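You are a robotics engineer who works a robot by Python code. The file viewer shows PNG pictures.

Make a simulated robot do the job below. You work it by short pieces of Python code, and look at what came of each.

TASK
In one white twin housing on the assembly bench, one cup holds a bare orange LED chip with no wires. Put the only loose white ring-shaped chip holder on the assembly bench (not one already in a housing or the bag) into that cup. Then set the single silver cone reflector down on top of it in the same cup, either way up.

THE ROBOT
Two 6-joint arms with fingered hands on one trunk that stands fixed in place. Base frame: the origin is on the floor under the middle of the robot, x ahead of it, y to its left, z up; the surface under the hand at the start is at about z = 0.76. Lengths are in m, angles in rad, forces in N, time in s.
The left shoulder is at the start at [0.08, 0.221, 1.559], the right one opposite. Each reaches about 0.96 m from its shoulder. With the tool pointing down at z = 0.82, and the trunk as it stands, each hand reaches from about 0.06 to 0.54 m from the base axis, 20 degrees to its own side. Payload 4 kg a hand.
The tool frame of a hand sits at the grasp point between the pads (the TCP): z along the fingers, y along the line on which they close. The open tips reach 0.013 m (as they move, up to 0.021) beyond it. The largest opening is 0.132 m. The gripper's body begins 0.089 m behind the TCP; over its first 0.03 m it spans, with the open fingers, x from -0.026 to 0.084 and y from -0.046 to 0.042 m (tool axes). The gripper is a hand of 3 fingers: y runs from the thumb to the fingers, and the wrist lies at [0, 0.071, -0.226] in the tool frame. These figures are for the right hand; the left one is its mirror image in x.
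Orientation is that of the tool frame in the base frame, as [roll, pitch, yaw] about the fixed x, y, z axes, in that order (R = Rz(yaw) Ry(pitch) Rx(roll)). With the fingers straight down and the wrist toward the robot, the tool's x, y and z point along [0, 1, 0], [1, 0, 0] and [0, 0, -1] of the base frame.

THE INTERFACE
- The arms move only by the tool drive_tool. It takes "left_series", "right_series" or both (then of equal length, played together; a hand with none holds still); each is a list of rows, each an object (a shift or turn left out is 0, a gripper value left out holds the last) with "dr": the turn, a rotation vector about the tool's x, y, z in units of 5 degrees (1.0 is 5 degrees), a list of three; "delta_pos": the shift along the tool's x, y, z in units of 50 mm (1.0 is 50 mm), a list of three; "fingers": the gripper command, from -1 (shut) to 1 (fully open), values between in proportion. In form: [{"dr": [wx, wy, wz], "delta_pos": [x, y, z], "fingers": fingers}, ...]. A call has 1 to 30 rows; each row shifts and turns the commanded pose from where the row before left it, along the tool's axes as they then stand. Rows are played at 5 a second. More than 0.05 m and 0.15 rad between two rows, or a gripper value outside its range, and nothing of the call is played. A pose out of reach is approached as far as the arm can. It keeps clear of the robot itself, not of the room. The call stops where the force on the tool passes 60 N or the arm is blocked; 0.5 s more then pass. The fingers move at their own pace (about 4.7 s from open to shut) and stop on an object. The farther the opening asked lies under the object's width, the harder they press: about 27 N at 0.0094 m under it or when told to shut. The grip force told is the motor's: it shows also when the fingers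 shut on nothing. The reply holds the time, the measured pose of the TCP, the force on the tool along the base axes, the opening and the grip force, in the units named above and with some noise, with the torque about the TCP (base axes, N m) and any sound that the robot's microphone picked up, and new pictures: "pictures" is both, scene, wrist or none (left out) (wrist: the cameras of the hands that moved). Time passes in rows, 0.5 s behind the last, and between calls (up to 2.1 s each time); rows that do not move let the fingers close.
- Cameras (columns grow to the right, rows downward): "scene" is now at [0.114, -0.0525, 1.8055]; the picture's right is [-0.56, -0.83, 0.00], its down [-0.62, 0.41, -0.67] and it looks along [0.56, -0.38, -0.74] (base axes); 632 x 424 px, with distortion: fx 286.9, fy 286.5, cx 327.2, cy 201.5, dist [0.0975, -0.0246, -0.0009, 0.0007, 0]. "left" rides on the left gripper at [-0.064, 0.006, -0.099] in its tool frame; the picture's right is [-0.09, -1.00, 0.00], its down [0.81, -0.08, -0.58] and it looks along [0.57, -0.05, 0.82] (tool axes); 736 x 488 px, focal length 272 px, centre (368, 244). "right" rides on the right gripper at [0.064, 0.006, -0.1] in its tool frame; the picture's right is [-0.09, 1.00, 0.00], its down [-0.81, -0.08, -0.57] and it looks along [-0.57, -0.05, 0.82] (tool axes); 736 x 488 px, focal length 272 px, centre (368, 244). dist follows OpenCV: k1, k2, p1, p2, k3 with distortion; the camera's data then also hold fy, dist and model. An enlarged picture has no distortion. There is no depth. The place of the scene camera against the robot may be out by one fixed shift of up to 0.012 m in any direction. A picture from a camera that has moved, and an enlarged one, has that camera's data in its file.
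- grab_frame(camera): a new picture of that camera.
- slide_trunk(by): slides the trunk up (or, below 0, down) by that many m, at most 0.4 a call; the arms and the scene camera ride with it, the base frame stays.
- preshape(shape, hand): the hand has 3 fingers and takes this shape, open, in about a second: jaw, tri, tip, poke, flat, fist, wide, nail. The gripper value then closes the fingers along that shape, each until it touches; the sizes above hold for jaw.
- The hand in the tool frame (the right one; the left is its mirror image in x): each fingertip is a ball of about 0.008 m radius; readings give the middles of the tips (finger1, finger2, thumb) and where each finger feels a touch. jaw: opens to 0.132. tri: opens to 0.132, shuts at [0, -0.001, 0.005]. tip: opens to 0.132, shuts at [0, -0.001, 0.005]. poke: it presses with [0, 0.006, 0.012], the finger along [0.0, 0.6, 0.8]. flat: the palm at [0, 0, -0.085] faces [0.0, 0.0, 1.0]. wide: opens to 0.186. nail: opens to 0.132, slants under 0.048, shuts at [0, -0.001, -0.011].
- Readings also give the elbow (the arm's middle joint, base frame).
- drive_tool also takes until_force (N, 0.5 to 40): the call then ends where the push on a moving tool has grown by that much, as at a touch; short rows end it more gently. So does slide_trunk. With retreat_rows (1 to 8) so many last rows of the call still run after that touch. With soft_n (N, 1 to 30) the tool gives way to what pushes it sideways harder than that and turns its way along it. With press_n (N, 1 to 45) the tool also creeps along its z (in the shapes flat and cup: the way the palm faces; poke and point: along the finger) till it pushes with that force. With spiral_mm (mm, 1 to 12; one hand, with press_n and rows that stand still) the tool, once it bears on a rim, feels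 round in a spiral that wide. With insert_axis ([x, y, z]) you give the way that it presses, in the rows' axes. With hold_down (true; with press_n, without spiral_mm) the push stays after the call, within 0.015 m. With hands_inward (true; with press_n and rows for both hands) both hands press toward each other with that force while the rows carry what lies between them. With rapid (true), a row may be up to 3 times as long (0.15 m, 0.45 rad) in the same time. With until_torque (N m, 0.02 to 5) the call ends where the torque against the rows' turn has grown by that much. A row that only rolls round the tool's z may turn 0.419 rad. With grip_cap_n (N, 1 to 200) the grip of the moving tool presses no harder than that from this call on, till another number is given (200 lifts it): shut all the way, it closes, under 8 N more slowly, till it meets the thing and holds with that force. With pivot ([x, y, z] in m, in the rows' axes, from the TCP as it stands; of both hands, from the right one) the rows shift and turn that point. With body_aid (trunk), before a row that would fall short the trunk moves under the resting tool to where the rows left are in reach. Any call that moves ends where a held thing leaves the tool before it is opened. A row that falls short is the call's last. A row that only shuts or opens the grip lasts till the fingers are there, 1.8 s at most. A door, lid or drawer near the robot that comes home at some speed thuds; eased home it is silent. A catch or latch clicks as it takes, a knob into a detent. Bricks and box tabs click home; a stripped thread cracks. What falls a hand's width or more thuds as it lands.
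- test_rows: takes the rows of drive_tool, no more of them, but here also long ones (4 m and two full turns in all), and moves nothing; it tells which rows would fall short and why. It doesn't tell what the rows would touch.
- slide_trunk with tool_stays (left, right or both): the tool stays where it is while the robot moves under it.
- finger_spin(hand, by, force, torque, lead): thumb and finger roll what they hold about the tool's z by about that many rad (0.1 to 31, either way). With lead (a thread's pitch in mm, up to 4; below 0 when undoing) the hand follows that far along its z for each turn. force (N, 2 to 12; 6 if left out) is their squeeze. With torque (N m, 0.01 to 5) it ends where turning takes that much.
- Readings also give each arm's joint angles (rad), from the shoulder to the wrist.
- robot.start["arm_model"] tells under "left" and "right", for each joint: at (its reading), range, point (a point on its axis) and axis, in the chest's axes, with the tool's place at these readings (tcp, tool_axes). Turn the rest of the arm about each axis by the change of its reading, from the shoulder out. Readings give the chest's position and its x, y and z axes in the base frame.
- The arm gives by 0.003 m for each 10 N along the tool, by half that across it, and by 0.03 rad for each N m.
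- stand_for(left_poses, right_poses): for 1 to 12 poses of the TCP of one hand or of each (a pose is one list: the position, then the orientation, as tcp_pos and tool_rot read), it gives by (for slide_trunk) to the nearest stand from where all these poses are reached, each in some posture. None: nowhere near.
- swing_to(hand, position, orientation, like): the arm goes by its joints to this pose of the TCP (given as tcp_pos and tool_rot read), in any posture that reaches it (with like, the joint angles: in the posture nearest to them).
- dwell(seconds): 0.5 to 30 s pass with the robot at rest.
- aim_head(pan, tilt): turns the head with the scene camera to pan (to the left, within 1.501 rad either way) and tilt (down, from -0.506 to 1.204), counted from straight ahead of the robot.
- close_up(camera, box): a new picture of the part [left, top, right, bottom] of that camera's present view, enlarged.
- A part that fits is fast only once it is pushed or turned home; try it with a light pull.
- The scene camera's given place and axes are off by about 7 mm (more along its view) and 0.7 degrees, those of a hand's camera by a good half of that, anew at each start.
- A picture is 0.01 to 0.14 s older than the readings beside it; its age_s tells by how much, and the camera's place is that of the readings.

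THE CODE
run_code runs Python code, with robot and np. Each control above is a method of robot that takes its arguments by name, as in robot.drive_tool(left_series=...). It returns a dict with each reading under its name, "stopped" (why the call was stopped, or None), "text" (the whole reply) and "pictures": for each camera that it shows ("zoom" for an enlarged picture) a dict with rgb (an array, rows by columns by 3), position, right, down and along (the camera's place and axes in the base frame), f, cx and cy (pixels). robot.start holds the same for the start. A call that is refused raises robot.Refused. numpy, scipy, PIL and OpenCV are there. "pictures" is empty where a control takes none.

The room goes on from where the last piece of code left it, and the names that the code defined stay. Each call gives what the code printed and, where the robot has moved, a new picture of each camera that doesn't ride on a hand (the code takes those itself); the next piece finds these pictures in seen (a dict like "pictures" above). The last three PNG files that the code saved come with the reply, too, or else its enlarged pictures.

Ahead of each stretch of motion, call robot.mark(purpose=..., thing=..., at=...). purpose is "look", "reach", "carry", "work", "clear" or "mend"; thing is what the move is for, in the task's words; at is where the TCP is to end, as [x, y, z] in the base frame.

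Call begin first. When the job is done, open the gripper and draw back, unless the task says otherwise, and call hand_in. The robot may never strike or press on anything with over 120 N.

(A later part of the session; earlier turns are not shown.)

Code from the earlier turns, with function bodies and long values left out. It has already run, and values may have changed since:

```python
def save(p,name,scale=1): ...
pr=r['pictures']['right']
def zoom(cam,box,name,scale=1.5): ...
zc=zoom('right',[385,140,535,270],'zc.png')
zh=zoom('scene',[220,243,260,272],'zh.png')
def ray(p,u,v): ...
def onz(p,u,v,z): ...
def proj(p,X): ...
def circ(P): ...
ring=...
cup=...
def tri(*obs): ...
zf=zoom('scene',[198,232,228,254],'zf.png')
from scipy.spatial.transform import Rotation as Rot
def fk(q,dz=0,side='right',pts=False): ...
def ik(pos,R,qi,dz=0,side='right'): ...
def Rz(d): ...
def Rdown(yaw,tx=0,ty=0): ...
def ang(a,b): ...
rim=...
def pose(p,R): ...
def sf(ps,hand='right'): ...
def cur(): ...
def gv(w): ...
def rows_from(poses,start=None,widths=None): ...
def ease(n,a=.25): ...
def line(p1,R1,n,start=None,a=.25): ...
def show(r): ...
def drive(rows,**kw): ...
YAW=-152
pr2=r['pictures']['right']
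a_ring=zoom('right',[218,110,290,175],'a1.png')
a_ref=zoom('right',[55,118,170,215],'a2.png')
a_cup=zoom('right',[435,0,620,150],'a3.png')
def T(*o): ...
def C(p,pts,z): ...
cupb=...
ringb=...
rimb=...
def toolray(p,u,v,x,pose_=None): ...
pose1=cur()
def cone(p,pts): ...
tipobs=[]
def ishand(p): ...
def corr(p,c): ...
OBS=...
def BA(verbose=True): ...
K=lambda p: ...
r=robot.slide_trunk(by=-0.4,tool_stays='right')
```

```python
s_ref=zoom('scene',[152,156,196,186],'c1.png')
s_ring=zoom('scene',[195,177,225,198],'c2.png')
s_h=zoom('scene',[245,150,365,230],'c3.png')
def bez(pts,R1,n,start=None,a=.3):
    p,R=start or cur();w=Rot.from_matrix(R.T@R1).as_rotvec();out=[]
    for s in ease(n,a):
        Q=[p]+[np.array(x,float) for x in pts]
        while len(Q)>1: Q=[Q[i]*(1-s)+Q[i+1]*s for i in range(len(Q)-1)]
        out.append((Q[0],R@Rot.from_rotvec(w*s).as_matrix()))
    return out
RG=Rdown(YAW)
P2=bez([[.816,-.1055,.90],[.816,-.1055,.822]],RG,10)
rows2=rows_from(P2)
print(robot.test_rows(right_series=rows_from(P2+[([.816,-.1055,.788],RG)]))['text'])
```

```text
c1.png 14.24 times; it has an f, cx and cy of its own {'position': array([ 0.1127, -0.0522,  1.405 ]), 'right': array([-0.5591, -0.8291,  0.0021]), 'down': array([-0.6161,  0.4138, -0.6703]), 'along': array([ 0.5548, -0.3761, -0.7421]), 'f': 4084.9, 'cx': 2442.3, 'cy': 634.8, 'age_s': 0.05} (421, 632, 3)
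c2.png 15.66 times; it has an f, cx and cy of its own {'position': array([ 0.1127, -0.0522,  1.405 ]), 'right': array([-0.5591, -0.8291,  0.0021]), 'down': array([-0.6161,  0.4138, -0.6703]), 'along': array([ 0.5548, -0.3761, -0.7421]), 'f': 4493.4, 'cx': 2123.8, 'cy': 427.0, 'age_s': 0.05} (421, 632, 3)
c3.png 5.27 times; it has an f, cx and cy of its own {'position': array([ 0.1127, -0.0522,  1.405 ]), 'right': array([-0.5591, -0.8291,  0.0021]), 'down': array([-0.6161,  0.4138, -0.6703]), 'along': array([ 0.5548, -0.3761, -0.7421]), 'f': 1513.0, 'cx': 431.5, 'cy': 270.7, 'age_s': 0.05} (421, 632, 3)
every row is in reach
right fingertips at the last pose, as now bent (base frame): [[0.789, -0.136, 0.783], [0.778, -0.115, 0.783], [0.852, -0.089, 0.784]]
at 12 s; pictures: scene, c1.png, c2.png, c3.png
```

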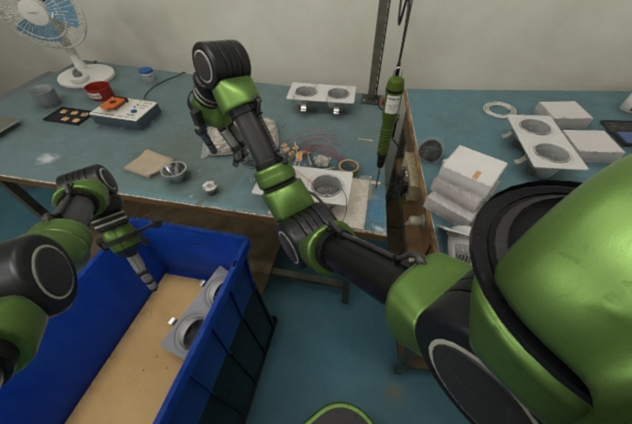

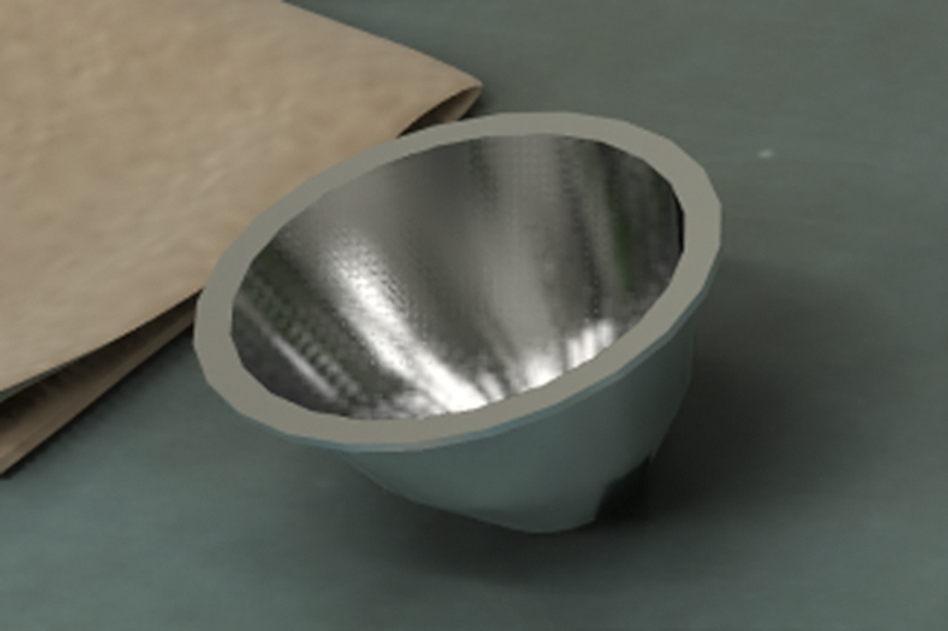

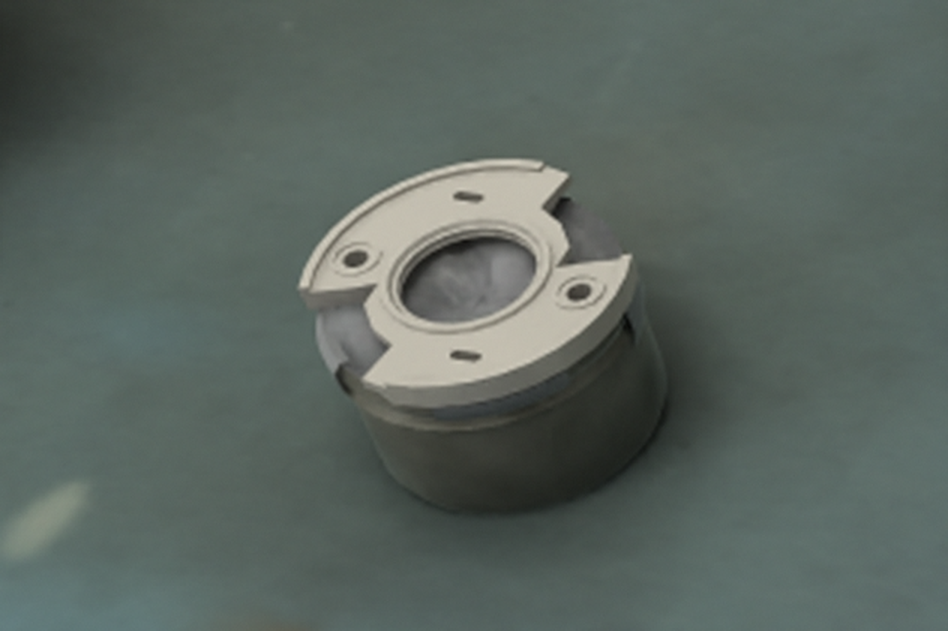

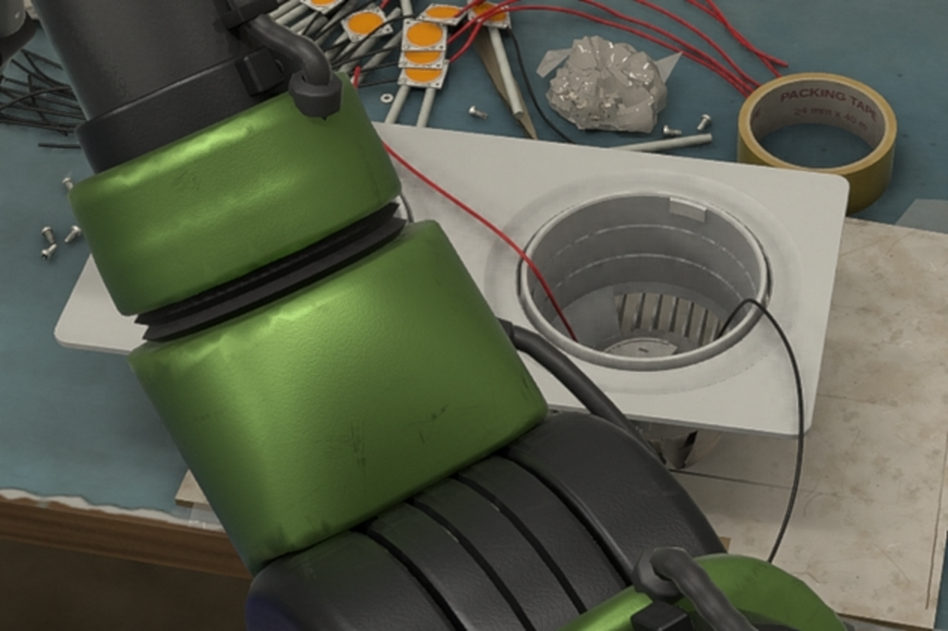

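```python
OBS['rh1'].append((s_ring,356,259));OBS['rh2'].append((s_ring,580,291));OBS['corner'].append((s_h,56,341))
OBS['rs1']=[(zh,463,232),(s_ring,468,196),(a_ring,364,278)]
OBS['rs2']=[(zh,472,368),(s_ring,465,355),(a_ring,694,526)]
OBS['paperd']=[(zf,427,42),(s_ref,483,86)]
CAL,PT=BA()
print('wire end',T((K(zc),918,703),(K(s_h),358,68)))
for u,v in [(400,158),(450,197),(500,232),(530,262)]:
    best=min(((T((K(s_h),u,v),(K(pr),uu,np.interp(uu,[575,600,625,660,700,740,765,780],[411,412,407,398,391,385,386,392])))) for uu in range(575,781)),key=lambda t:t[1][0]);print(best)
cr=np.mean([PT[k] for k in('rh1','rh2','rs1','rs2')],0);print('ring centre',cr)
g=cr-RG[:,1]*0.0012
P2=bez([[g[0],g[1],.90],[g[0],g[1],.822]],RG,10)
r=drive(rows_from(P2),pictures='wrist');pr3=r['pictures']['right'];save(pr3,'r3.png',1.5);pose3=cur()
uv=proj(pr3,cr+pose3[1][:,1]*.006);b_ring=zoom('right',[int(uv[0]-110),int(uv[1]-60),int(uv[0]+110),int(uv[1]+86)],'d1.png')
```

```text
cal [-0.0058  0.0013  0.0026 -0.0041 -0.001   0.0024  0.0015  0.006   0.0006
 -0.0008  0.0002 -0.0008] sd [0.0008 0.0007 0.0012 0.0029 0.0039 0.0043] chi2 6.7813886116119475
pad [ 0.6662 -0.2646  0.7824] [0.0005 0.0007 0.0026]
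dot [ 0.6551 -0.2754  0.7821] [0.0005 0.0008 0.0026]
hole [ 0.6768 -0.2641  0.7811] [0.0005 0.0007 0.0027]
corner [ 0.6652 -0.1847  0.8382] [0.0003 0.0003 0.0017]
screw [ 0.7652 -0.2275  0.7596] [0.0011 0.0007 0.0031]
rh1 [ 0.8254 -0.0956  0.7862] [0.0014 0.0012 0.0022]
rh2 [ 0.8033 -0.1176  0.7864] [0.0012 0.001  0.0022]
paperc [0.972  0.0293 0.7631] [0.0029 0.0025 0.003 ]
slot [ 0.5898 -0.0707  0.6902] [0.0011 0.0011 0.0028]
led [ 0.1373 -0.1311  0.2341] [0.0267 0.0044 0.0418]
rs1 [ 0.8285 -0.1116  0.7863] [0.0014 0.0012 0.0023]
rs2 [ 0.8002 -0.1016  0.7864] [0.0012 0.0011 0.0022]
paperd [ 1.022  -0.0551  0.7635] [0.006  0.0022 0.0053]
wire end (array([ 0.7356, -0.3413,  0.838 ]), [0.0001, 0.0001])
(array([ 0.6762, -0.3263,  0.8434]), [0.0, 0.0])
(array([ 0.6482, -0.331 ,  0.8431]), [0.0, 0.0])
(array([ 0.6216, -0.3359,  0.8442]), [0.0, 0.0])
(array([ 0.605 , -0.338 ,  0.8417]), [0.0, 0.0])
ring centre [ 0.8144 -0.1066  0.7863]
{'stopped': None, 'time': 14.9, 'right_tcp_pos': [0.8178, -0.1077, 0.8222], 'right_tool_rot': [-3.14, -0.003, -1.081], 'right_force': [0.4, -0.9, -0.3], 'right_torque': [-0.01, 0.0, -0.01], 'right_width': 0.0598, 'right_gripper_force': 0.0, 'right_shape': 'jaw', 'right_fingertips': [[0.0124, 0.0381, 0.0049], [-0.0122, 0.0379, 0.0049], [0.0004, -0.0385, 0.0039]], 'right_joint angles': [-0.119, 1.0, 0.0, 0.867, 0.25, -1.208, 2.759], "right joints allow a turn about the tool's z of": [0.175, -0.698], 'chest position': [0.0054, -0.0004, 1.1576]}
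d1.png 3.34 times; it has an f, cx and cy of its own {'position': array([ 0.8426, -0.1656,  0.9218]), 'right': array([-0.922 , -0.3872, -0.0014]), 'down': array([-0.3177,  0.7544,  0.5743]), 'along': array([-0.2213,  0.53  , -0.8186]), 'f': 909.7, 'cx': 311.2, 'cy': 354.3, 'age_s': 0.025} (488, 736, 3)
at 15 s; pictures: scene, r3.png, d1.png
```

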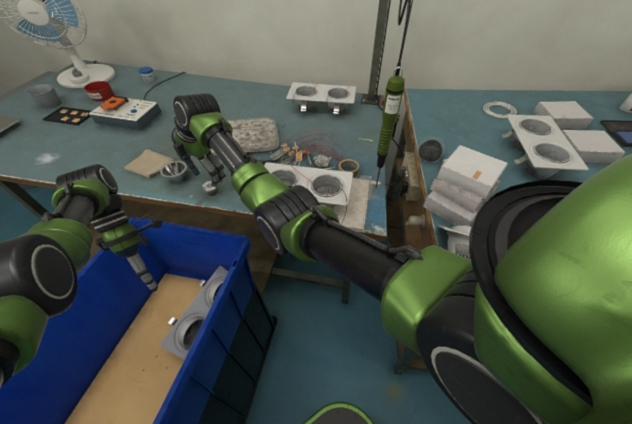

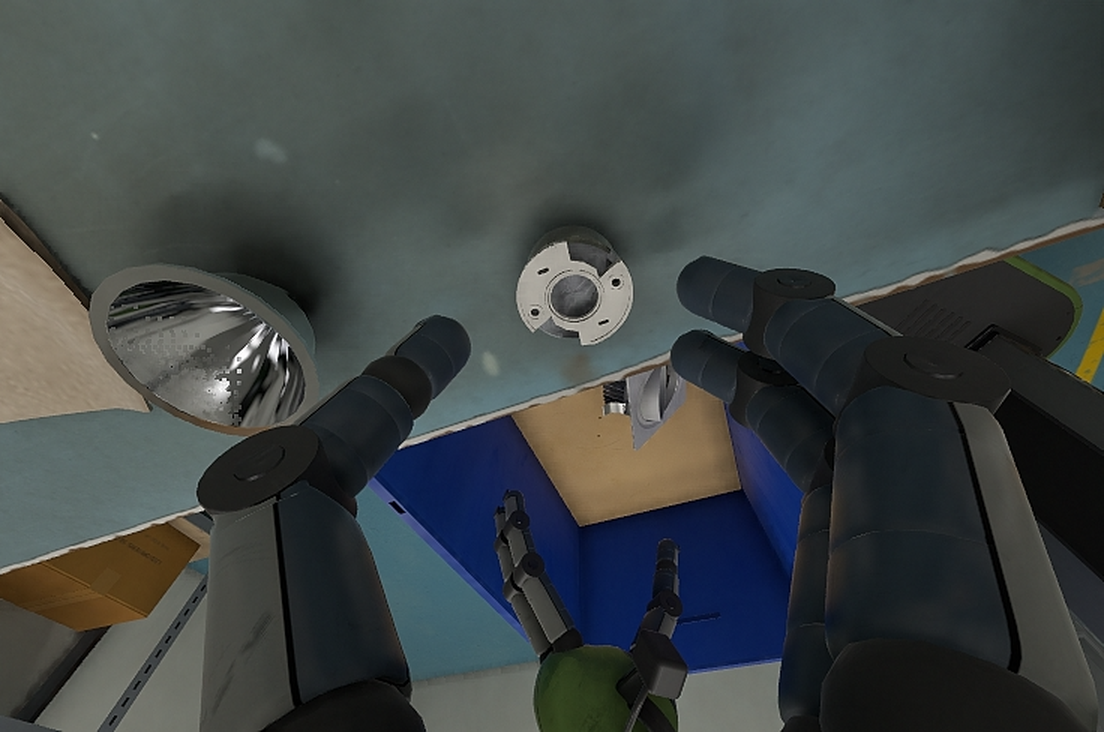

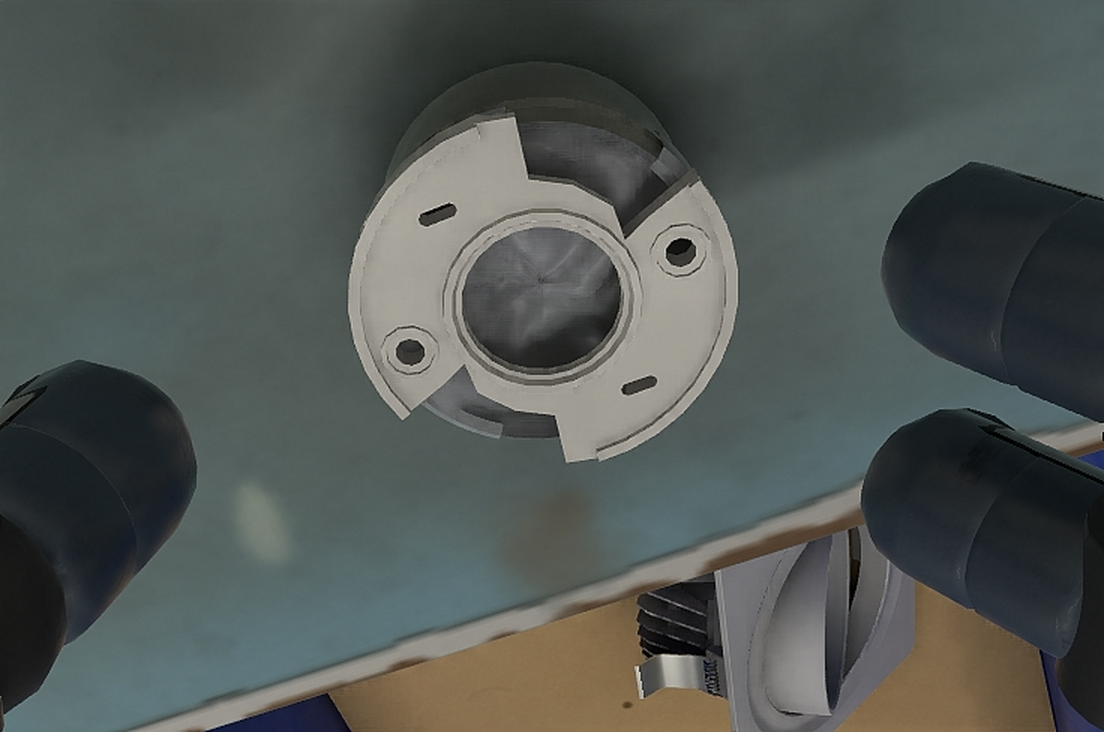

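```python
for k,uv in (('rh1',(410,351)),('rh2',(681,252)),('rs1',(437,214)),('rs2',(639,386))): OBS[k].append((b_ring,*uv))
OBS['speck']=[(pr3,94.5,135.5),(s_ref,766,154),(zf,668,106),(pr2,101,125)]
CAL,PT=BA()
cr=np.mean([PT[k] for k in('rh1','rh2','rs1','rs2')],0);print('ring centre',cr,'tool',pose3[1].T@(cr-pose3[0]))
ringc=[(478,124),(440,141),(400,172),(370,213),(352,260),(349,305),(358,350),(378,390),(402,419),(697,182),(720,215),(735,260),(737,305),(728,350),(705,392),(672,426),(635,449),(600,460)]
print(C(K(b_ring),ringc,cr[2]+.0007))
for p,ps in ((pr,(np.array(robot.start['right_tcp_pos']),Rot.from_euler('xyz',robot.start['right_tool_rot']).as_matrix())),(pr2,pose1),(pr3,pose3)):
    print(ps[1].T@(p['position']-ps[0]),ps[1].T@p['along'],ps[1].T@p['right'])
b_ref=zoom('right',[50,165,225,300],'e1.png')
s_cup=zoom('scene',[255,155,315,195],'e2.png')
```

```text
cal [-0.0061  0.0013  0.0028 -0.0054  0.0041 -0.0093  0.0091  0.0093 -0.0029
  0.003  -0.0077 -0.0067] sd [0.0007 0.0007 0.0011 0.0024 0.0024 0.0027] chi2 21.23272056996216
pad [ 0.667  -0.265   0.7799] [0.0004 0.0006 0.0022]
dot [ 0.656  -0.2761  0.7796] [0.0004 0.0007 0.0022]
hole [ 0.6777 -0.2644  0.7786] [0.0004 0.0006 0.0022]
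corner [ 0.665  -0.1845  0.8365] [0.0003 0.0003 0.0015]
screw [ 0.7664 -0.2264  0.7567] [0.0009 0.0005 0.0025]
rh1 [ 0.8251 -0.0928  0.7853] [0.0006 0.0007 0.0014]
rh2 [ 0.8032 -0.1151  0.7853] [0.0005 0.0005 0.0014]
paperc [0.9705 0.0338 0.7631] [0.0022 0.002  0.0028]
slot [ 0.5881 -0.0707  0.6881] [0.0009 0.001  0.0024]
led [ 0.1215 -0.136   0.2116] [0.0208 0.0027 0.0325]
rs1 [ 0.8285 -0.1088  0.7853] [0.0006 0.0006 0.0015]
rs2 [ 0.7999 -0.0991  0.7854] [0.0005 0.0006 0.0014]
paperd [ 1.0208 -0.0503  0.7648] [0.006  0.0016 0.0052]
speck [ 0.9848 -0.0835  0.761 ] [0.0022 0.0014 0.0027]
ring centre [ 0.8142 -0.104   0.7853] tool [-0.0051  0.0015  0.0368]
(array([ 0.8141, -0.1037]), np.float64(0.0211), np.float64(0.00019))
[ 0.063   0.0059 -0.1004] [-0.5724 -0.0533  0.8182] [-0.0925  0.9957  0.0003]
[ 0.0639  0.0068 -0.0996] [-0.5711 -0.0542  0.8192] [-0.0937  0.9956  0.0007]
[ 0.0631  0.0052 -0.0994] [-0.5743 -0.0528  0.817 ] [-0.0921  0.9958 -0.0005]
e1.png 3.61 times; it has an f, cx and cy of its own {'position': array([ 0.8426, -0.1656,  0.9218]), 'right': array([-0.922 , -0.3872, -0.0014]), 'down': array([-0.3177,  0.7544,  0.5743]), 'along': array([-0.2213,  0.53  , -0.8186]), 'f': 983.8, 'cx': 1201.2, 'cy': 285.6, 'age_s': 0.025} (488, 736, 3)
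e2.png 10.55 times; it has an f, cx and cy of its own {'position': array([ 0.1129, -0.052 ,  1.405 ]), 'right': array([-0.5591, -0.8291,  0.0024]), 'down': array([-0.6162,  0.4136, -0.6703]), 'along': array([ 0.5547, -0.3762, -0.7421]), 'f': 3026.2, 'cx': 758.7, 'cy': 489.1, 'age_s': 0.044} (421, 632, 3)
at 15 s; pictures: e1.png, e2.png
```

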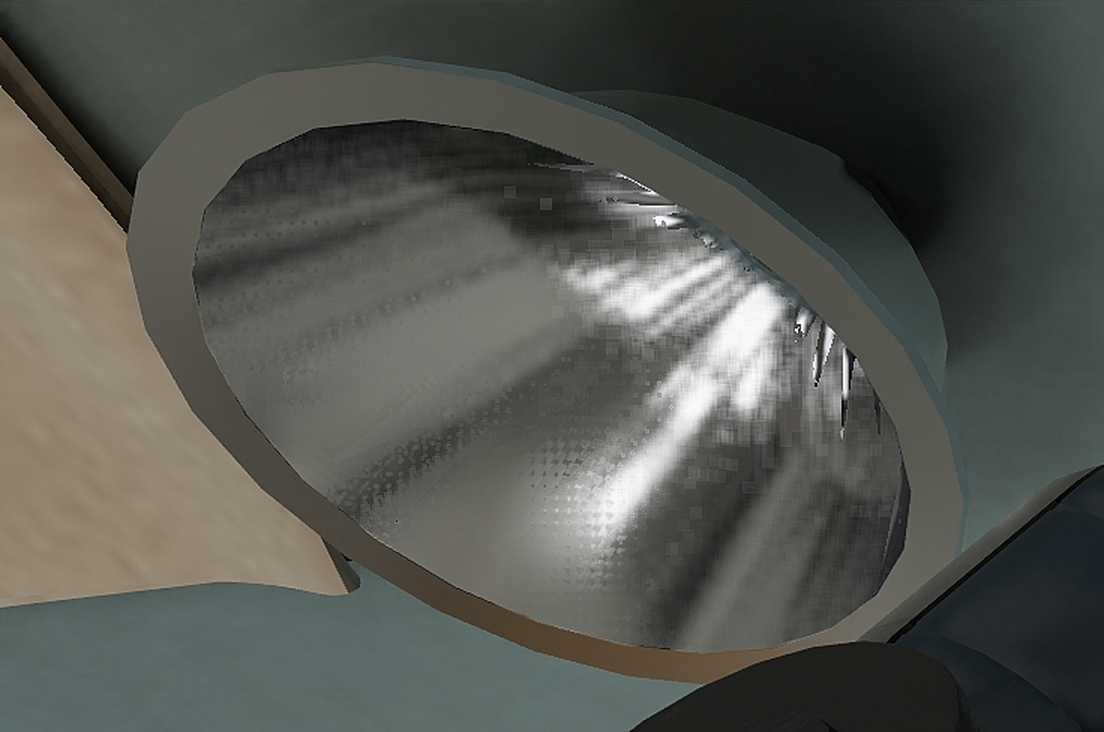

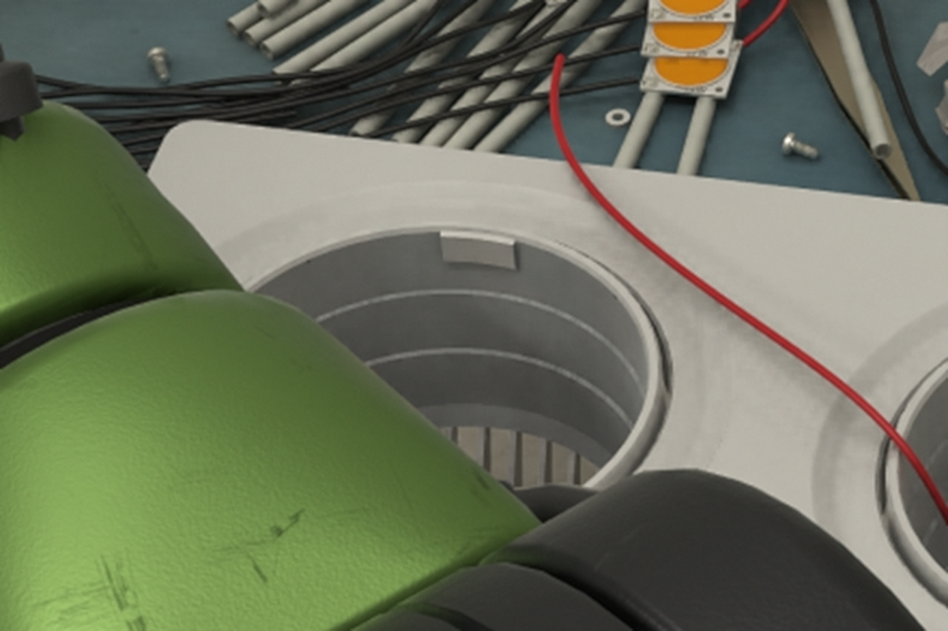

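```python
tgt=np.array([cr[0],cr[1],0.7900])-RG[:,1]*0.0020-RG[:,0]*(-0.0004)
P3=bez([[tgt[0],tgt[1],.806],tgt],pose3[1],5)
r=drive(rows_from(P3,widths=[.051]*5),pictures='wrist');pr4=r['pictures']['right'];pose4=cur();print(tgt)
c_ring=zoom('right',[285,150,505,296],'d2.png')
s_g=zoom('scene',[188,165,234,198],'d3.png')
```

```text
{'stopped': None, 'time': 16.4, 'right_tcp_pos': [0.8142, -0.1023, 0.7899], 'right_tool_rot': [-3.14, -0.003, -1.081], 'right_force': [0.2, -0.3, -1.2], 'right_torque': [-0.01, 0.02, -0.01], 'right_width': 0.0504, 'right_gripper_force': 0.0, 'right_shape': 'jaw', 'right_fingertips': [[0.0119, 0.0341, 0.0049], [-0.0118, 0.0342, 0.0053], [0.0, -0.0334, 0.0041]], 'right_joint angles': [-0.127, 0.972, 0.0, 0.829, 0.251, -1.143, 2.751], "right joints allow a turn about the tool's z of": [0.175, -0.698], 'chest position': [0.0053, -0.0004, 1.1576]}
[ 0.8161 -0.1034  0.79  ]
d2.png 3.34 times; it has an f, cx and cy of its own {'position': array([ 0.8405, -0.1615,  0.8899]), 'right': array([-0.9218, -0.3875,  0.0002]), 'down': array([-0.3178,  0.7564,  0.5718]), 'along': array([-0.2217,  0.5271, -0.8204]), 'f': 909.7, 'cx': 277.8, 'cy': 314.2, 'age_s': 0.044} (488, 736, 3)
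d3.png 12.86 times; it has an f, cx and cy of its own {'position': array([ 0.1129, -0.0519,  1.405 ]), 'right': array([-0.5591, -0.8291,  0.0024]), 'down': array([-0.6162,  0.4136, -0.6703]), 'along': array([ 0.5547, -0.3762, -0.7421]), 'f': 3688.6, 'cx': 1785.9, 'cy': 464.2, 'age_s': 0.03} (421, 632, 3)
at 16 s; pictures: scene, d2.png, d3.png
```

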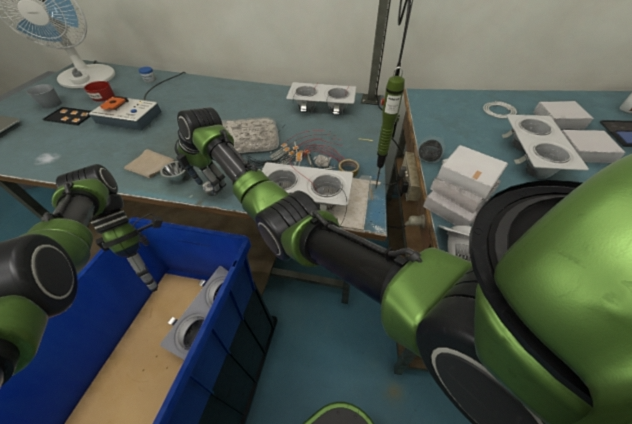

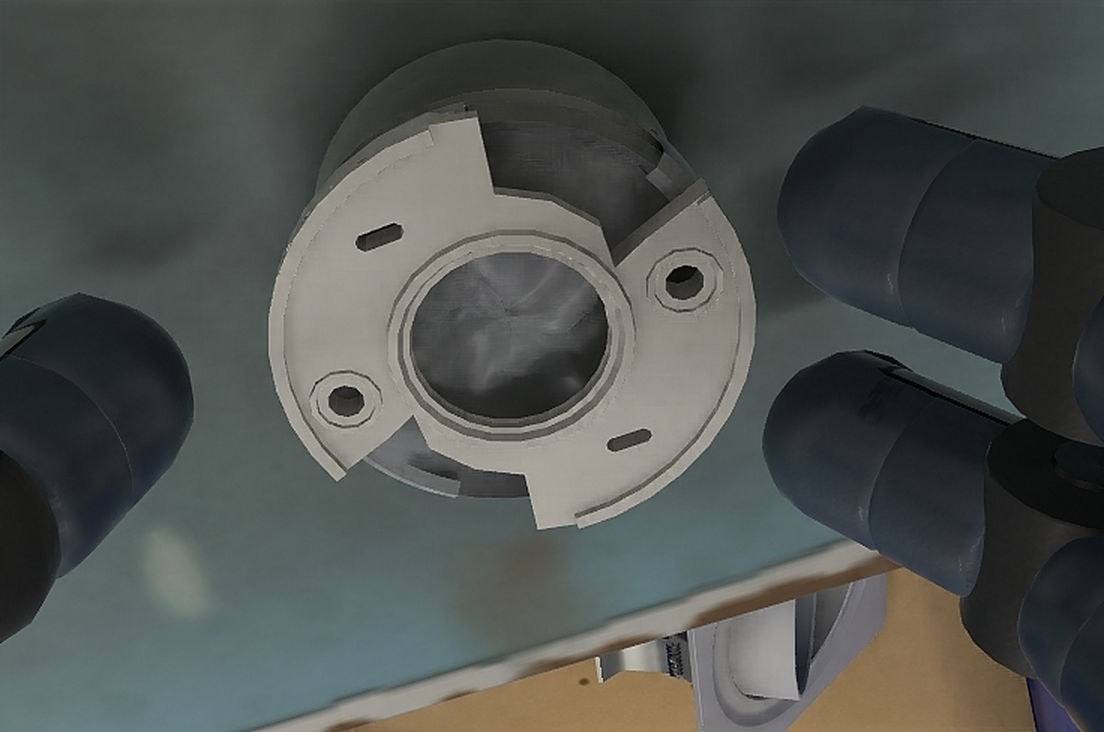

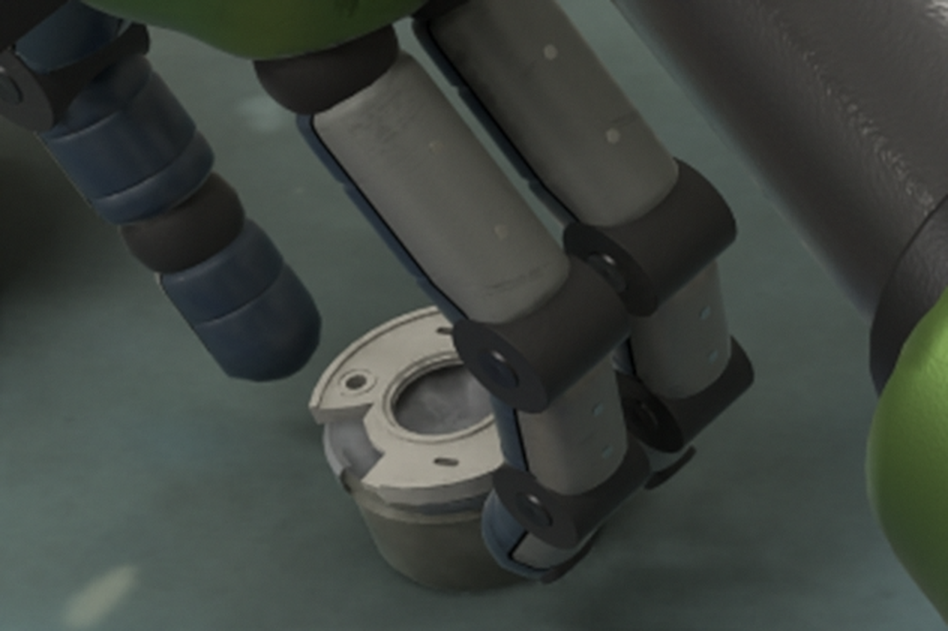

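```python
for k,uv in (('rh1',(346,400)),('rh2',(684,282)),('rs1',(379,237)),('rs2',(629,440))): OBS[k].append((c_ring,*uv))
OBS['rh1'].append((s_g,355,382));OBS['rs2'].append((s_g,445,461))
CAL,PT=BA(False)
cr=np.mean([PT[k] for k in('rh1','rh2','rs1','rs2')],0);print('ring centre',cr,'tool',pose4[1].T@(cr-pose4[0]))
th_h,_=cone(c_ring,[(115,302),(145,317),(172,343),(188,375),(193,405),(187,435)])
th_s,s=cone(s_g,[(312,296),(321,322),(318,347),(303,368),(280,379),(255,380)])
f2_h,_=cone(c_ring,[(835,353),(800,371),(776,398),(764,430),(765,460),(778,490),(795,507)])
f2_s,s2=cone(s_g,[(492,495),(483,515),(482,535),(490,556),(507,571)])
print(th_s,s*.96,f2_s,s2*.92)
for n,a,b in (('thumb',th_h,th_s),('f2',f2_h,f2_s),('rh1',(346,400),(355,382)),('rs2',(629,440),(445,461))):
    X,e=T((K(c_ring),*a),(K(s_g),*b));print(n,X,e,pose4[1].T@(X-pose4[0]))
```

```text
cal [-0.0067  0.0016  0.0028 -0.004   0.0051 -0.0069  0.0094  0.0099 -0.002
  0.0033 -0.0079 -0.0068] sd [0.0007 0.0007 0.0011 0.0023 0.0024 0.0027] chi2 53.41256743906301
ring centre [ 0.8145 -0.1041  0.7845] tool [0.0017 0.0006 0.0054]
[262.4319 326.2457] 0.008680104709437284 [538.1609 527.2616] 0.008238585364716078
thumb [ 0.8468 -0.0843  0.7844] [0.0002, 0.0002] [-0.0005 -0.0372  0.0056]
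f2 [ 0.78   -0.1069  0.7829] [0.0004, 0.0004] [-0.012   0.0324  0.0069]
rh1 [ 0.8256 -0.0932  0.7843] [0.0004, 0.0004] [-0.0027 -0.0144  0.0056]
rs2 [ 0.8002 -0.0995  0.7845] [0.0005, 0.0005] [-0.0091  0.011   0.0053]
at 16 s; pictures: none, as the robot has not moved
```

```python
rows=[{'delta_pos':[0.0012/.05,0.0005/.05,-0.0005/.05],'fingers':-1},{'fingers':-1},{'fingers':-1}]
r=drive(rows,grip_cap_n=8,pictures='wrist');pose5=cur()
d_ring=zoom('right',[285,150,505,296],'d2.png')
s_g2=zoom('scene',[188,165,234,198],'d3.png')
```

```text
{'stopped': None, 'time': 17.5, 'right_tcp_pos': [0.8141, -0.105, 0.7912], 'right_tool_rot': [-3.14, -0.003, -1.081], 'right_force': [0.5, 0.3, -0.2], 'right_mean force': [0.09, 0.06, 0.33], 'right_torque': [0.0, -0.03, 0.0], 'right_width': 0.0354, 'right_gripper_force': 7.8, 'right_shape': 'jaw', 'right_fingertips': [[0.0126, 0.0258, 0.0051], [-0.013, 0.0251, 0.005], [0.0007, -0.0259, 0.004]], 'right_touch': [[0.0083, 0.02, 0.0052], [-0.0093, 0.0199, 0.0052], [0.0, -0.019, 0.0044]], 'right_joint angles': [-0.124, 0.976, 0.0, 0.826, 0.253, -1.141, 2.747], "right joints allow a turn about the tool's z of": [0.175, -0.524], 'chest position': [0.0053, -0.0004, 1.1576]}
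d2.png 3.34 times; it has an f, cx and cy of its own {'position': array([ 0.8416, -0.1643,  0.8898]), 'right': array([-0.9223, -0.3866, -0.0017]), 'down': array([-0.3179,  0.7558,  0.5725]), 'along': array([-0.22  ,  0.5285, -0.8199]), 'f': 909.7, 'cx': 277.8, 'cy': 314.2, 'age_s': 0.03} (488, 736, 3)
d3.png 12.86 times; it has an f, cx and cy of its own {'position': array([ 0.1129, -0.052 ,  1.405 ]), 'right': array([-0.5591, -0.8291,  0.0024]), 'down': array([-0.6162,  0.4136, -0.6703]), 'along': array([ 0.5547, -0.3762, -0.7421]), 'f': 3688.6, 'cx': 1785.9, 'cy': 464.2, 'age_s': 0.049} (421, 632, 3)
at 18 s; pictures: scene, d2.png, d3.png
```

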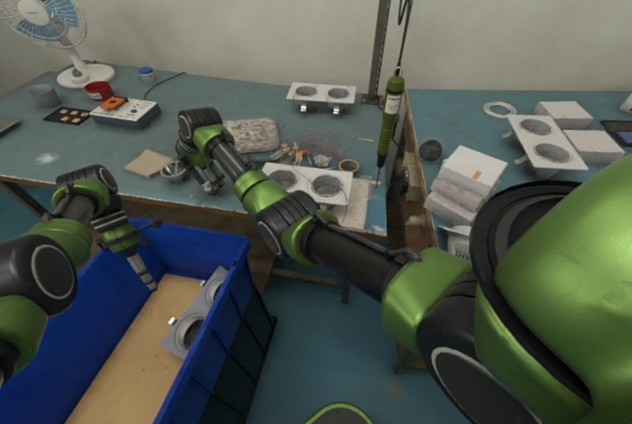

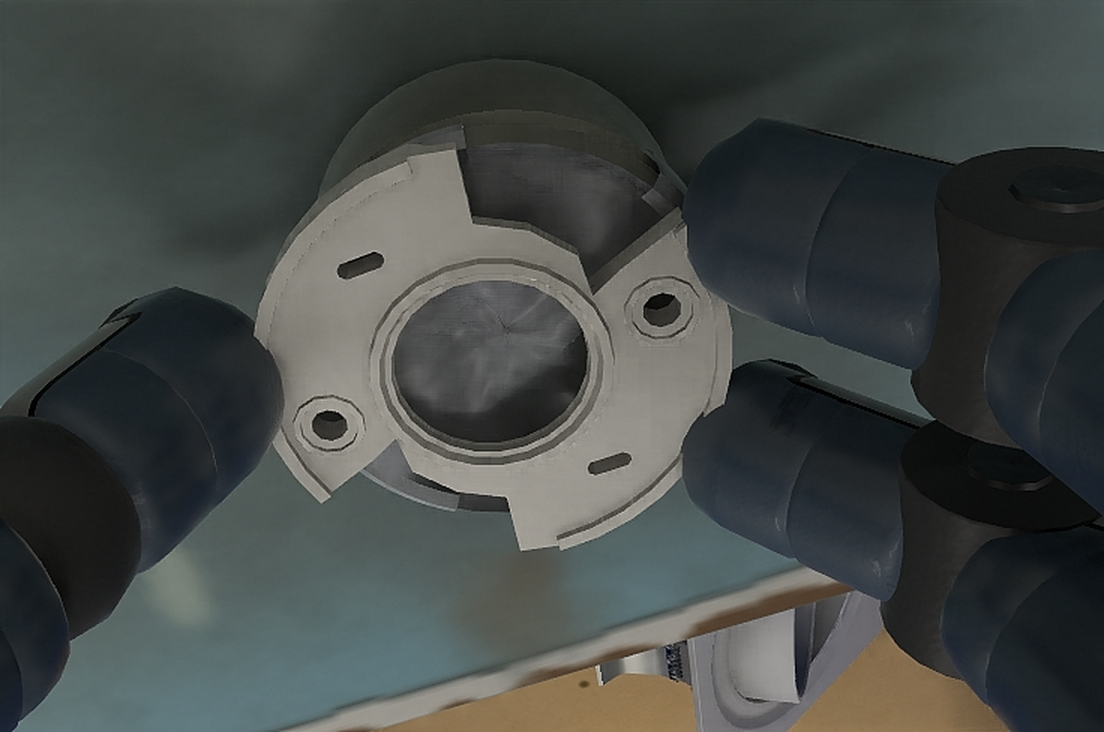

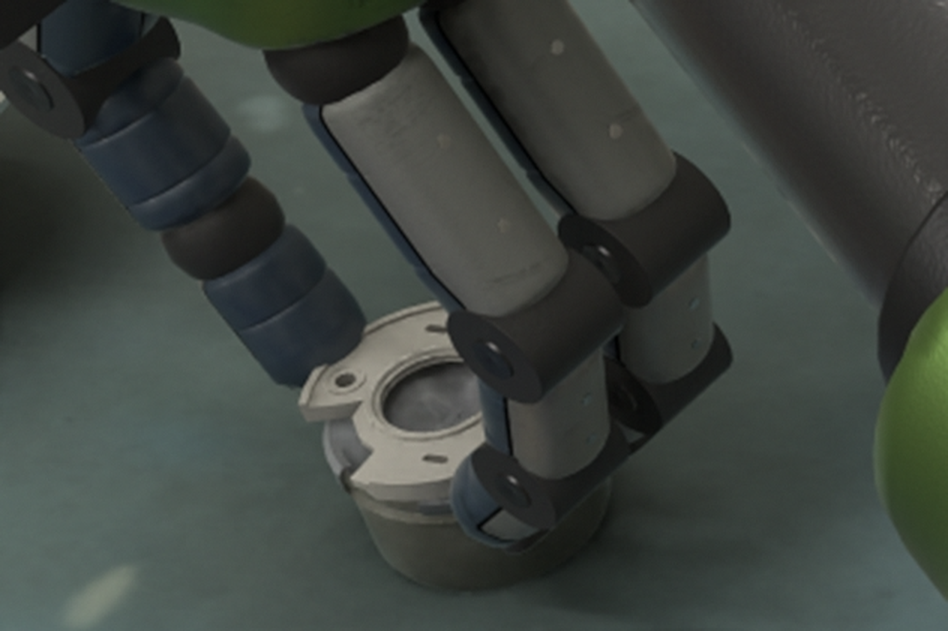

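```python
for z in (.835,.838,.84,.842): print('cup',z,C(K(zc),cup,z),C(K(a_cup),cupb,z))
CUP=np.array([0.6668,-0.2748,0.839])
t=np.array([CUP[0],CUP[1],0.866])-RG[:,1]*0.001
robot.mark(purpose='carry',thing='white ring-shaped chip holder',at=[float(t[0]),float(t[1]),0.840])
p,R=cur()
P=bez([[p[0],p[1],.87],[p[0]-.01,p[1]-.012,.90],[t[0]+.01,t[1]+.012,.90],t],R,16)
print(np.array([x[0] for x in P]))
rows=rows_from(P);tx=robot.test_rows(right_series=rows)['text'];print(tx)
if tx.startswith('every'):
    r=drive(rows,pictures='wrist');pr6=r['pictures']['right'];pose6=cur();save(pr6,'r6.png',1.5)
    e_cup=zoom('right',[265,110,525,290],'f1.png')
    s_c2=zoom('scene',[195,140,330,230],'f2.png')
```

```text
cup 0.835 (array([ 0.668 , -0.2771]), np.float64(0.042), np.float64(0.0005)) (array([ 0.6659, -0.2758]), np.float64(0.0414), np.float64(0.00014))
cup 0.838 (array([ 0.667 , -0.2754]), np.float64(0.0413), np.float64(0.00049)) (array([ 0.667 , -0.2749]), np.float64(0.0409), np.float64(0.00013))
cup 0.84 (array([ 0.6664, -0.2742]), np.float64(0.0409), np.float64(0.00049)) (array([ 0.6677, -0.2743]), np.float64(0.0405), np.float64(0.00013))
cup 0.842 (array([ 0.6657, -0.2731]), np.float64(0.0405), np.float64(0.00048)) (array([ 0.6684, -0.2737]), np.float64(0.0401), np.float64(0.00013))
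[[ 0.8141 -0.105   0.7941]
 [ 0.814  -0.1051  0.8025]
 [ 0.8134 -0.1058  0.8156]
 [ 0.8115 -0.108   0.8318]
 [ 0.8065 -0.1138  0.8495]
 [ 0.7974 -0.1244  0.8645]
 [ 0.7841 -0.1397  0.8758]
 [ 0.7671 -0.1594  0.8836]
 [ 0.7471 -0.1825  0.8879]
 [ 0.7254 -0.2075  0.8889]
 [ 0.704  -0.2322  0.8867]
 [ 0.6862 -0.2528  0.8818]
 [ 0.6754 -0.2653  0.876 ]
 [ 0.6701 -0.2715  0.8708]
 [ 0.6681 -0.2738  0.8672]
 [ 0.6677 -0.2743  0.866 ]]
every row is in reach
right fingertips at the last pose, as now bent (base frame): [[0.652, -0.296, 0.861], [0.64, -0.274, 0.861], [0.691, -0.261, 0.862]]
{'stopped': None, 'time': 21.6, 'right_tcp_pos': [0.6674, -0.2738, 0.8658], 'right_tool_rot': [-3.14, -0.003, -1.081], 'right_force': [-0.6, 0.1, -0.5], 'right_torque': [0.03, -0.01, -0.01], 'right_width': 0.0348, 'right_gripper_force': 8.4, 'right_shape': 'jaw', 'right_fingertips': [[0.0126, 0.0258, 0.0051], [-0.013, 0.0251, 0.005], [-0.0001, -0.0254, 0.0038]], 'right_touch': [[0.0081, 0.0205, 0.0049], [-0.0086, 0.0202, 0.0045], [0.0005, -0.0188, 0.0038]], 'right_joint angles': [0.162, 0.648, 0.0, 1.696, 0.407, -1.737, 2.683], "right joints allow a turn about the tool's z of": [0.349, -0.698], 'chest position': [0.0048, -0.001, 1.1576]}
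f1.png 2.71 times; it has an f, cx and cy of its own {'position': array([ 0.693 , -0.3334,  0.9647]), 'right': array([-0.9225, -0.386 , -0.0016]), 'down': array([-0.3169,  0.7551,  0.5738]), 'along': array([-0.2202,  0.5299, -0.819 ]), 'f': 737.9, 'cx': 294.8, 'cy': 363.3, 'age_s': 0.037} (488, 736, 3)
f2.png 4.69 times; it has an f, cx and cy of its own {'position': array([ 0.1123, -0.0526,  1.405 ]), 'right': array([-0.5592, -0.8291,  0.0017]), 'down': array([-0.6158,  0.414 , -0.6703]), 'along': array([ 0.555 , -0.3759, -0.742 ]), 'f': 1345.6, 'cx': 613.7, 'cy': 287.4, 'age_s': 0.023} (421, 632, 3)
at 22 s; pictures: scene, r6.png, f1.png, f2.png
```

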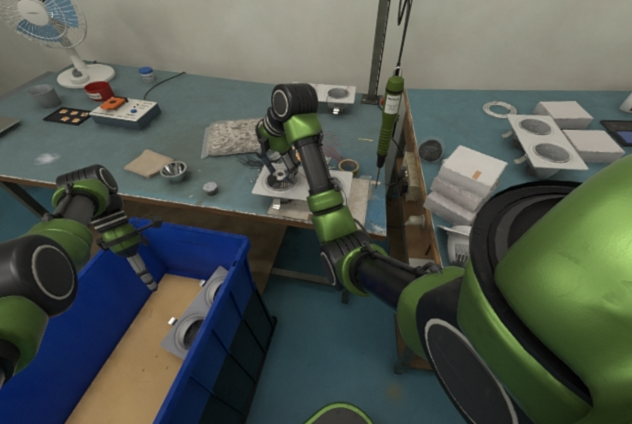

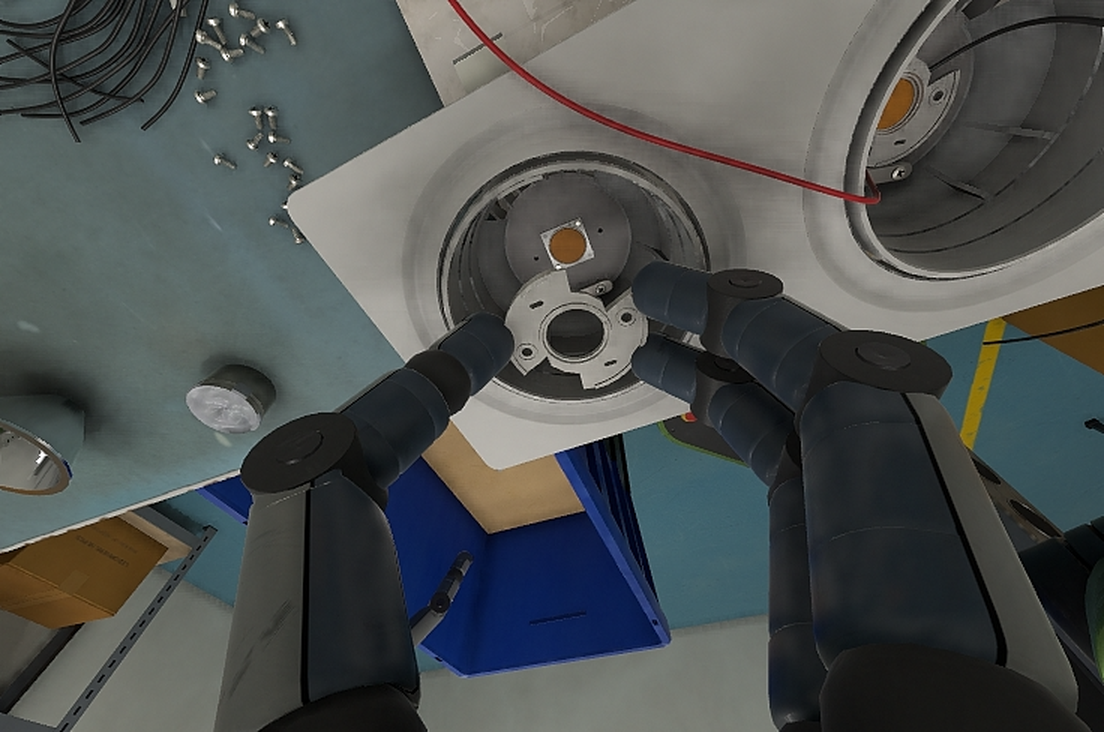

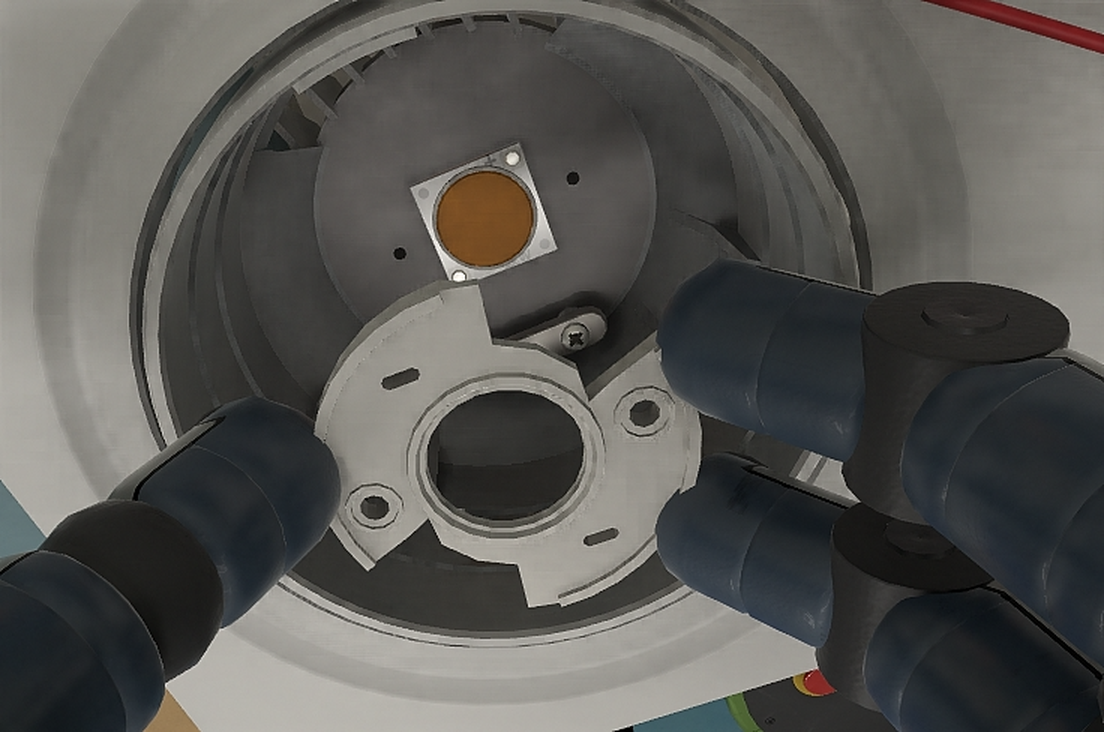

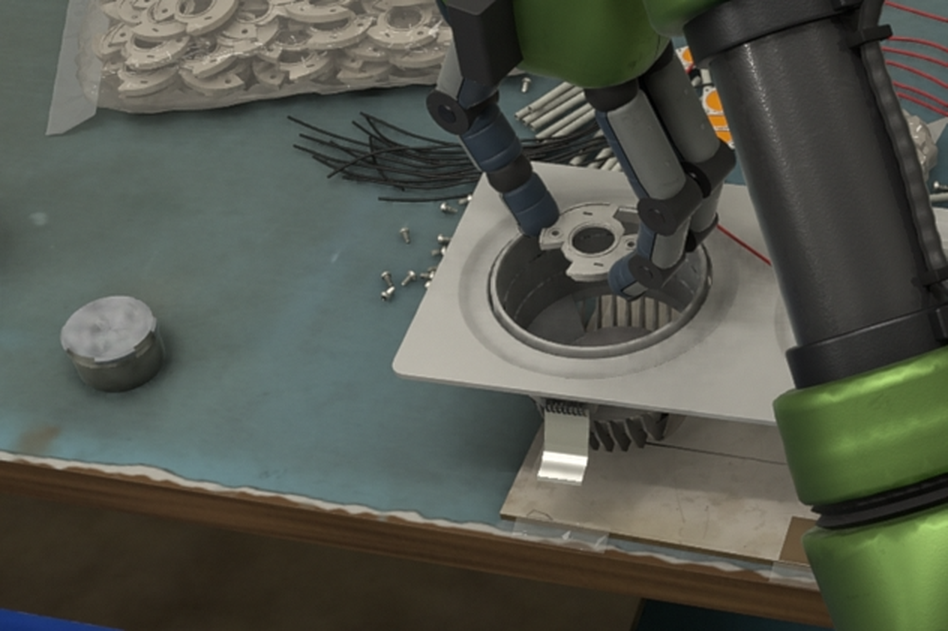

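```python
OBS['pad'].append((e_cup,459,276));OBS['dot'].append((e_cup,545,244));OBS['hole'].append((e_cup,399.5,253.5))
OBS['hole2']=[(zc,397,310),(e_cup,573,178)];OBS['pad2']=[(zc,458,305),(e_cup,512,158)]
OBS['corner'].append((pr6,497,469))
CAL,PT=BA(False)
chip=np.mean([PT[k] for k in('hole','hole2','pad','pad2')],0);print('chip',chip, 'this view',np.mean([onz(K(e_cup),u/1.5,v/1.5,PT['hole'][2]) for u,v in[(399.5,253.5),(573,178)]],0))
cupc=[(160,310),(168,235),(200,170),(245,115),(600,19),(680,52),(750,105),(800,165),(830,225),(165,385),(320,590),(380,617),(450,634),(520,637),(590,628),(650,607)]
for z in (.835,.838,.84,.842): print('cup',z,C(K(zc),cup,z),C(K(a_cup),cupb,z),C(K(e_cup),cupc,z))
h=[(374,508),(645,412),(401,378),(601,537)];h2=[(554,234),(628,244),(587,213),(596,264)]
RP=np.array([T((K(e_cup),*a),(K(s_c2),*b))[0] for a,b in zip(h,h2)]);print(RP,RP.mean(0))
RQ=np.array([onz(K(e_cup),u/1.5,v/1.5,pose6[0][2]-.0035) for u,v in h]);print(RQ.mean(0),np.linalg.norm(RQ[0]-RQ[1]),ang(RQ[0],RQ[1]),ang(PT['hole'],PT['hole2']),np.linalg.norm(PT['hole']-PT['hole2']))
print('f1 dist',toolray(K(e_cup),965,316,.0215,pose6),'edge',toolray(K(e_cup),1069,332,.021,pose6),'th knuckle',toolray(K(e_cup),125,592,0,pose6),'th mid',toolray(K(pr6),300,448,.011,pose6),'f1 mid',toolray(K(pr6),885,357,.022,pose6))
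print('clamp screw',T((K(e_cup),575,339),(K(a_cup),483,183)))
```

```text
cal [-0.0061  0.0011  0.0028 -0.0065  0.0047 -0.0033  0.0084  0.0063  0.0023
  0.0005 -0.0082 -0.0095] sd [0.0005 0.0006 0.001  0.0018 0.0022 0.0016] chi2 69.16387420083169
chip [ 0.6669 -0.2748  0.7833] this view [ 0.6671 -0.2747  0.7827]
cup 0.835 (array([ 0.6687, -0.2776]), np.float64(0.042), np.float64(0.00051)) (array([ 0.6647, -0.2758]), np.float64(0.0415), np.float64(0.00014)) (array([ 0.6656, -0.272 ]), np.float64(0.0433), np.float64(0.00048))
cup 0.838 (array([ 0.6677, -0.2759]), np.float64(0.0414), np.float64(0.0005)) (array([ 0.6658, -0.2749]), np.float64(0.0409), np.float64(0.00014)) (array([ 0.6663, -0.2733]), np.float64(0.0423), np.float64(0.00047))
cup 0.84 (array([ 0.667 , -0.2747]), np.float64(0.041), np.float64(0.0005)) (array([ 0.6666, -0.2743]), np.float64(0.0405), np.float64(0.00014)) (array([ 0.6668, -0.2742]), np.float64(0.0416), np.float64(0.00046))
cup 0.842 (array([ 0.6664, -0.2736]), np.float64(0.0406), np.float64(0.00049)) (array([ 0.6673, -0.2738]), np.float64(0.0401), np.float64(0.00013)) (array([ 0.6673, -0.2751]), np.float64(0.041), np.float64(0.00046))
[[ 0.6782 -0.2628  0.8602]
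 [ 0.6566 -0.2849  0.8605]
 [ 0.6815 -0.2792  0.8608]
 [ 0.6533 -0.269   0.8604]] [ 0.6674 -0.274   0.8605]
[ 0.6677 -0.2755  0.8623] 0.030684769541365984 -134.30847920009853 -133.0144692196916 0.030986468196481706
f1 dist [ 0.0215  0.0389 -0.0117] edge [ 0.021   0.0459 -0.0151] th knuckle [ 0.     -0.0372 -0.0126] th mid [ 0.011  -0.0523 -0.0443] f1 mid [ 0.022   0.0485 -0.0437]
clamp screw (array([ 0.6457, -0.2641,  0.791 ]), [0.0001, 0.0001])
at 22 s; pictures: none, as the robot has not moved
```

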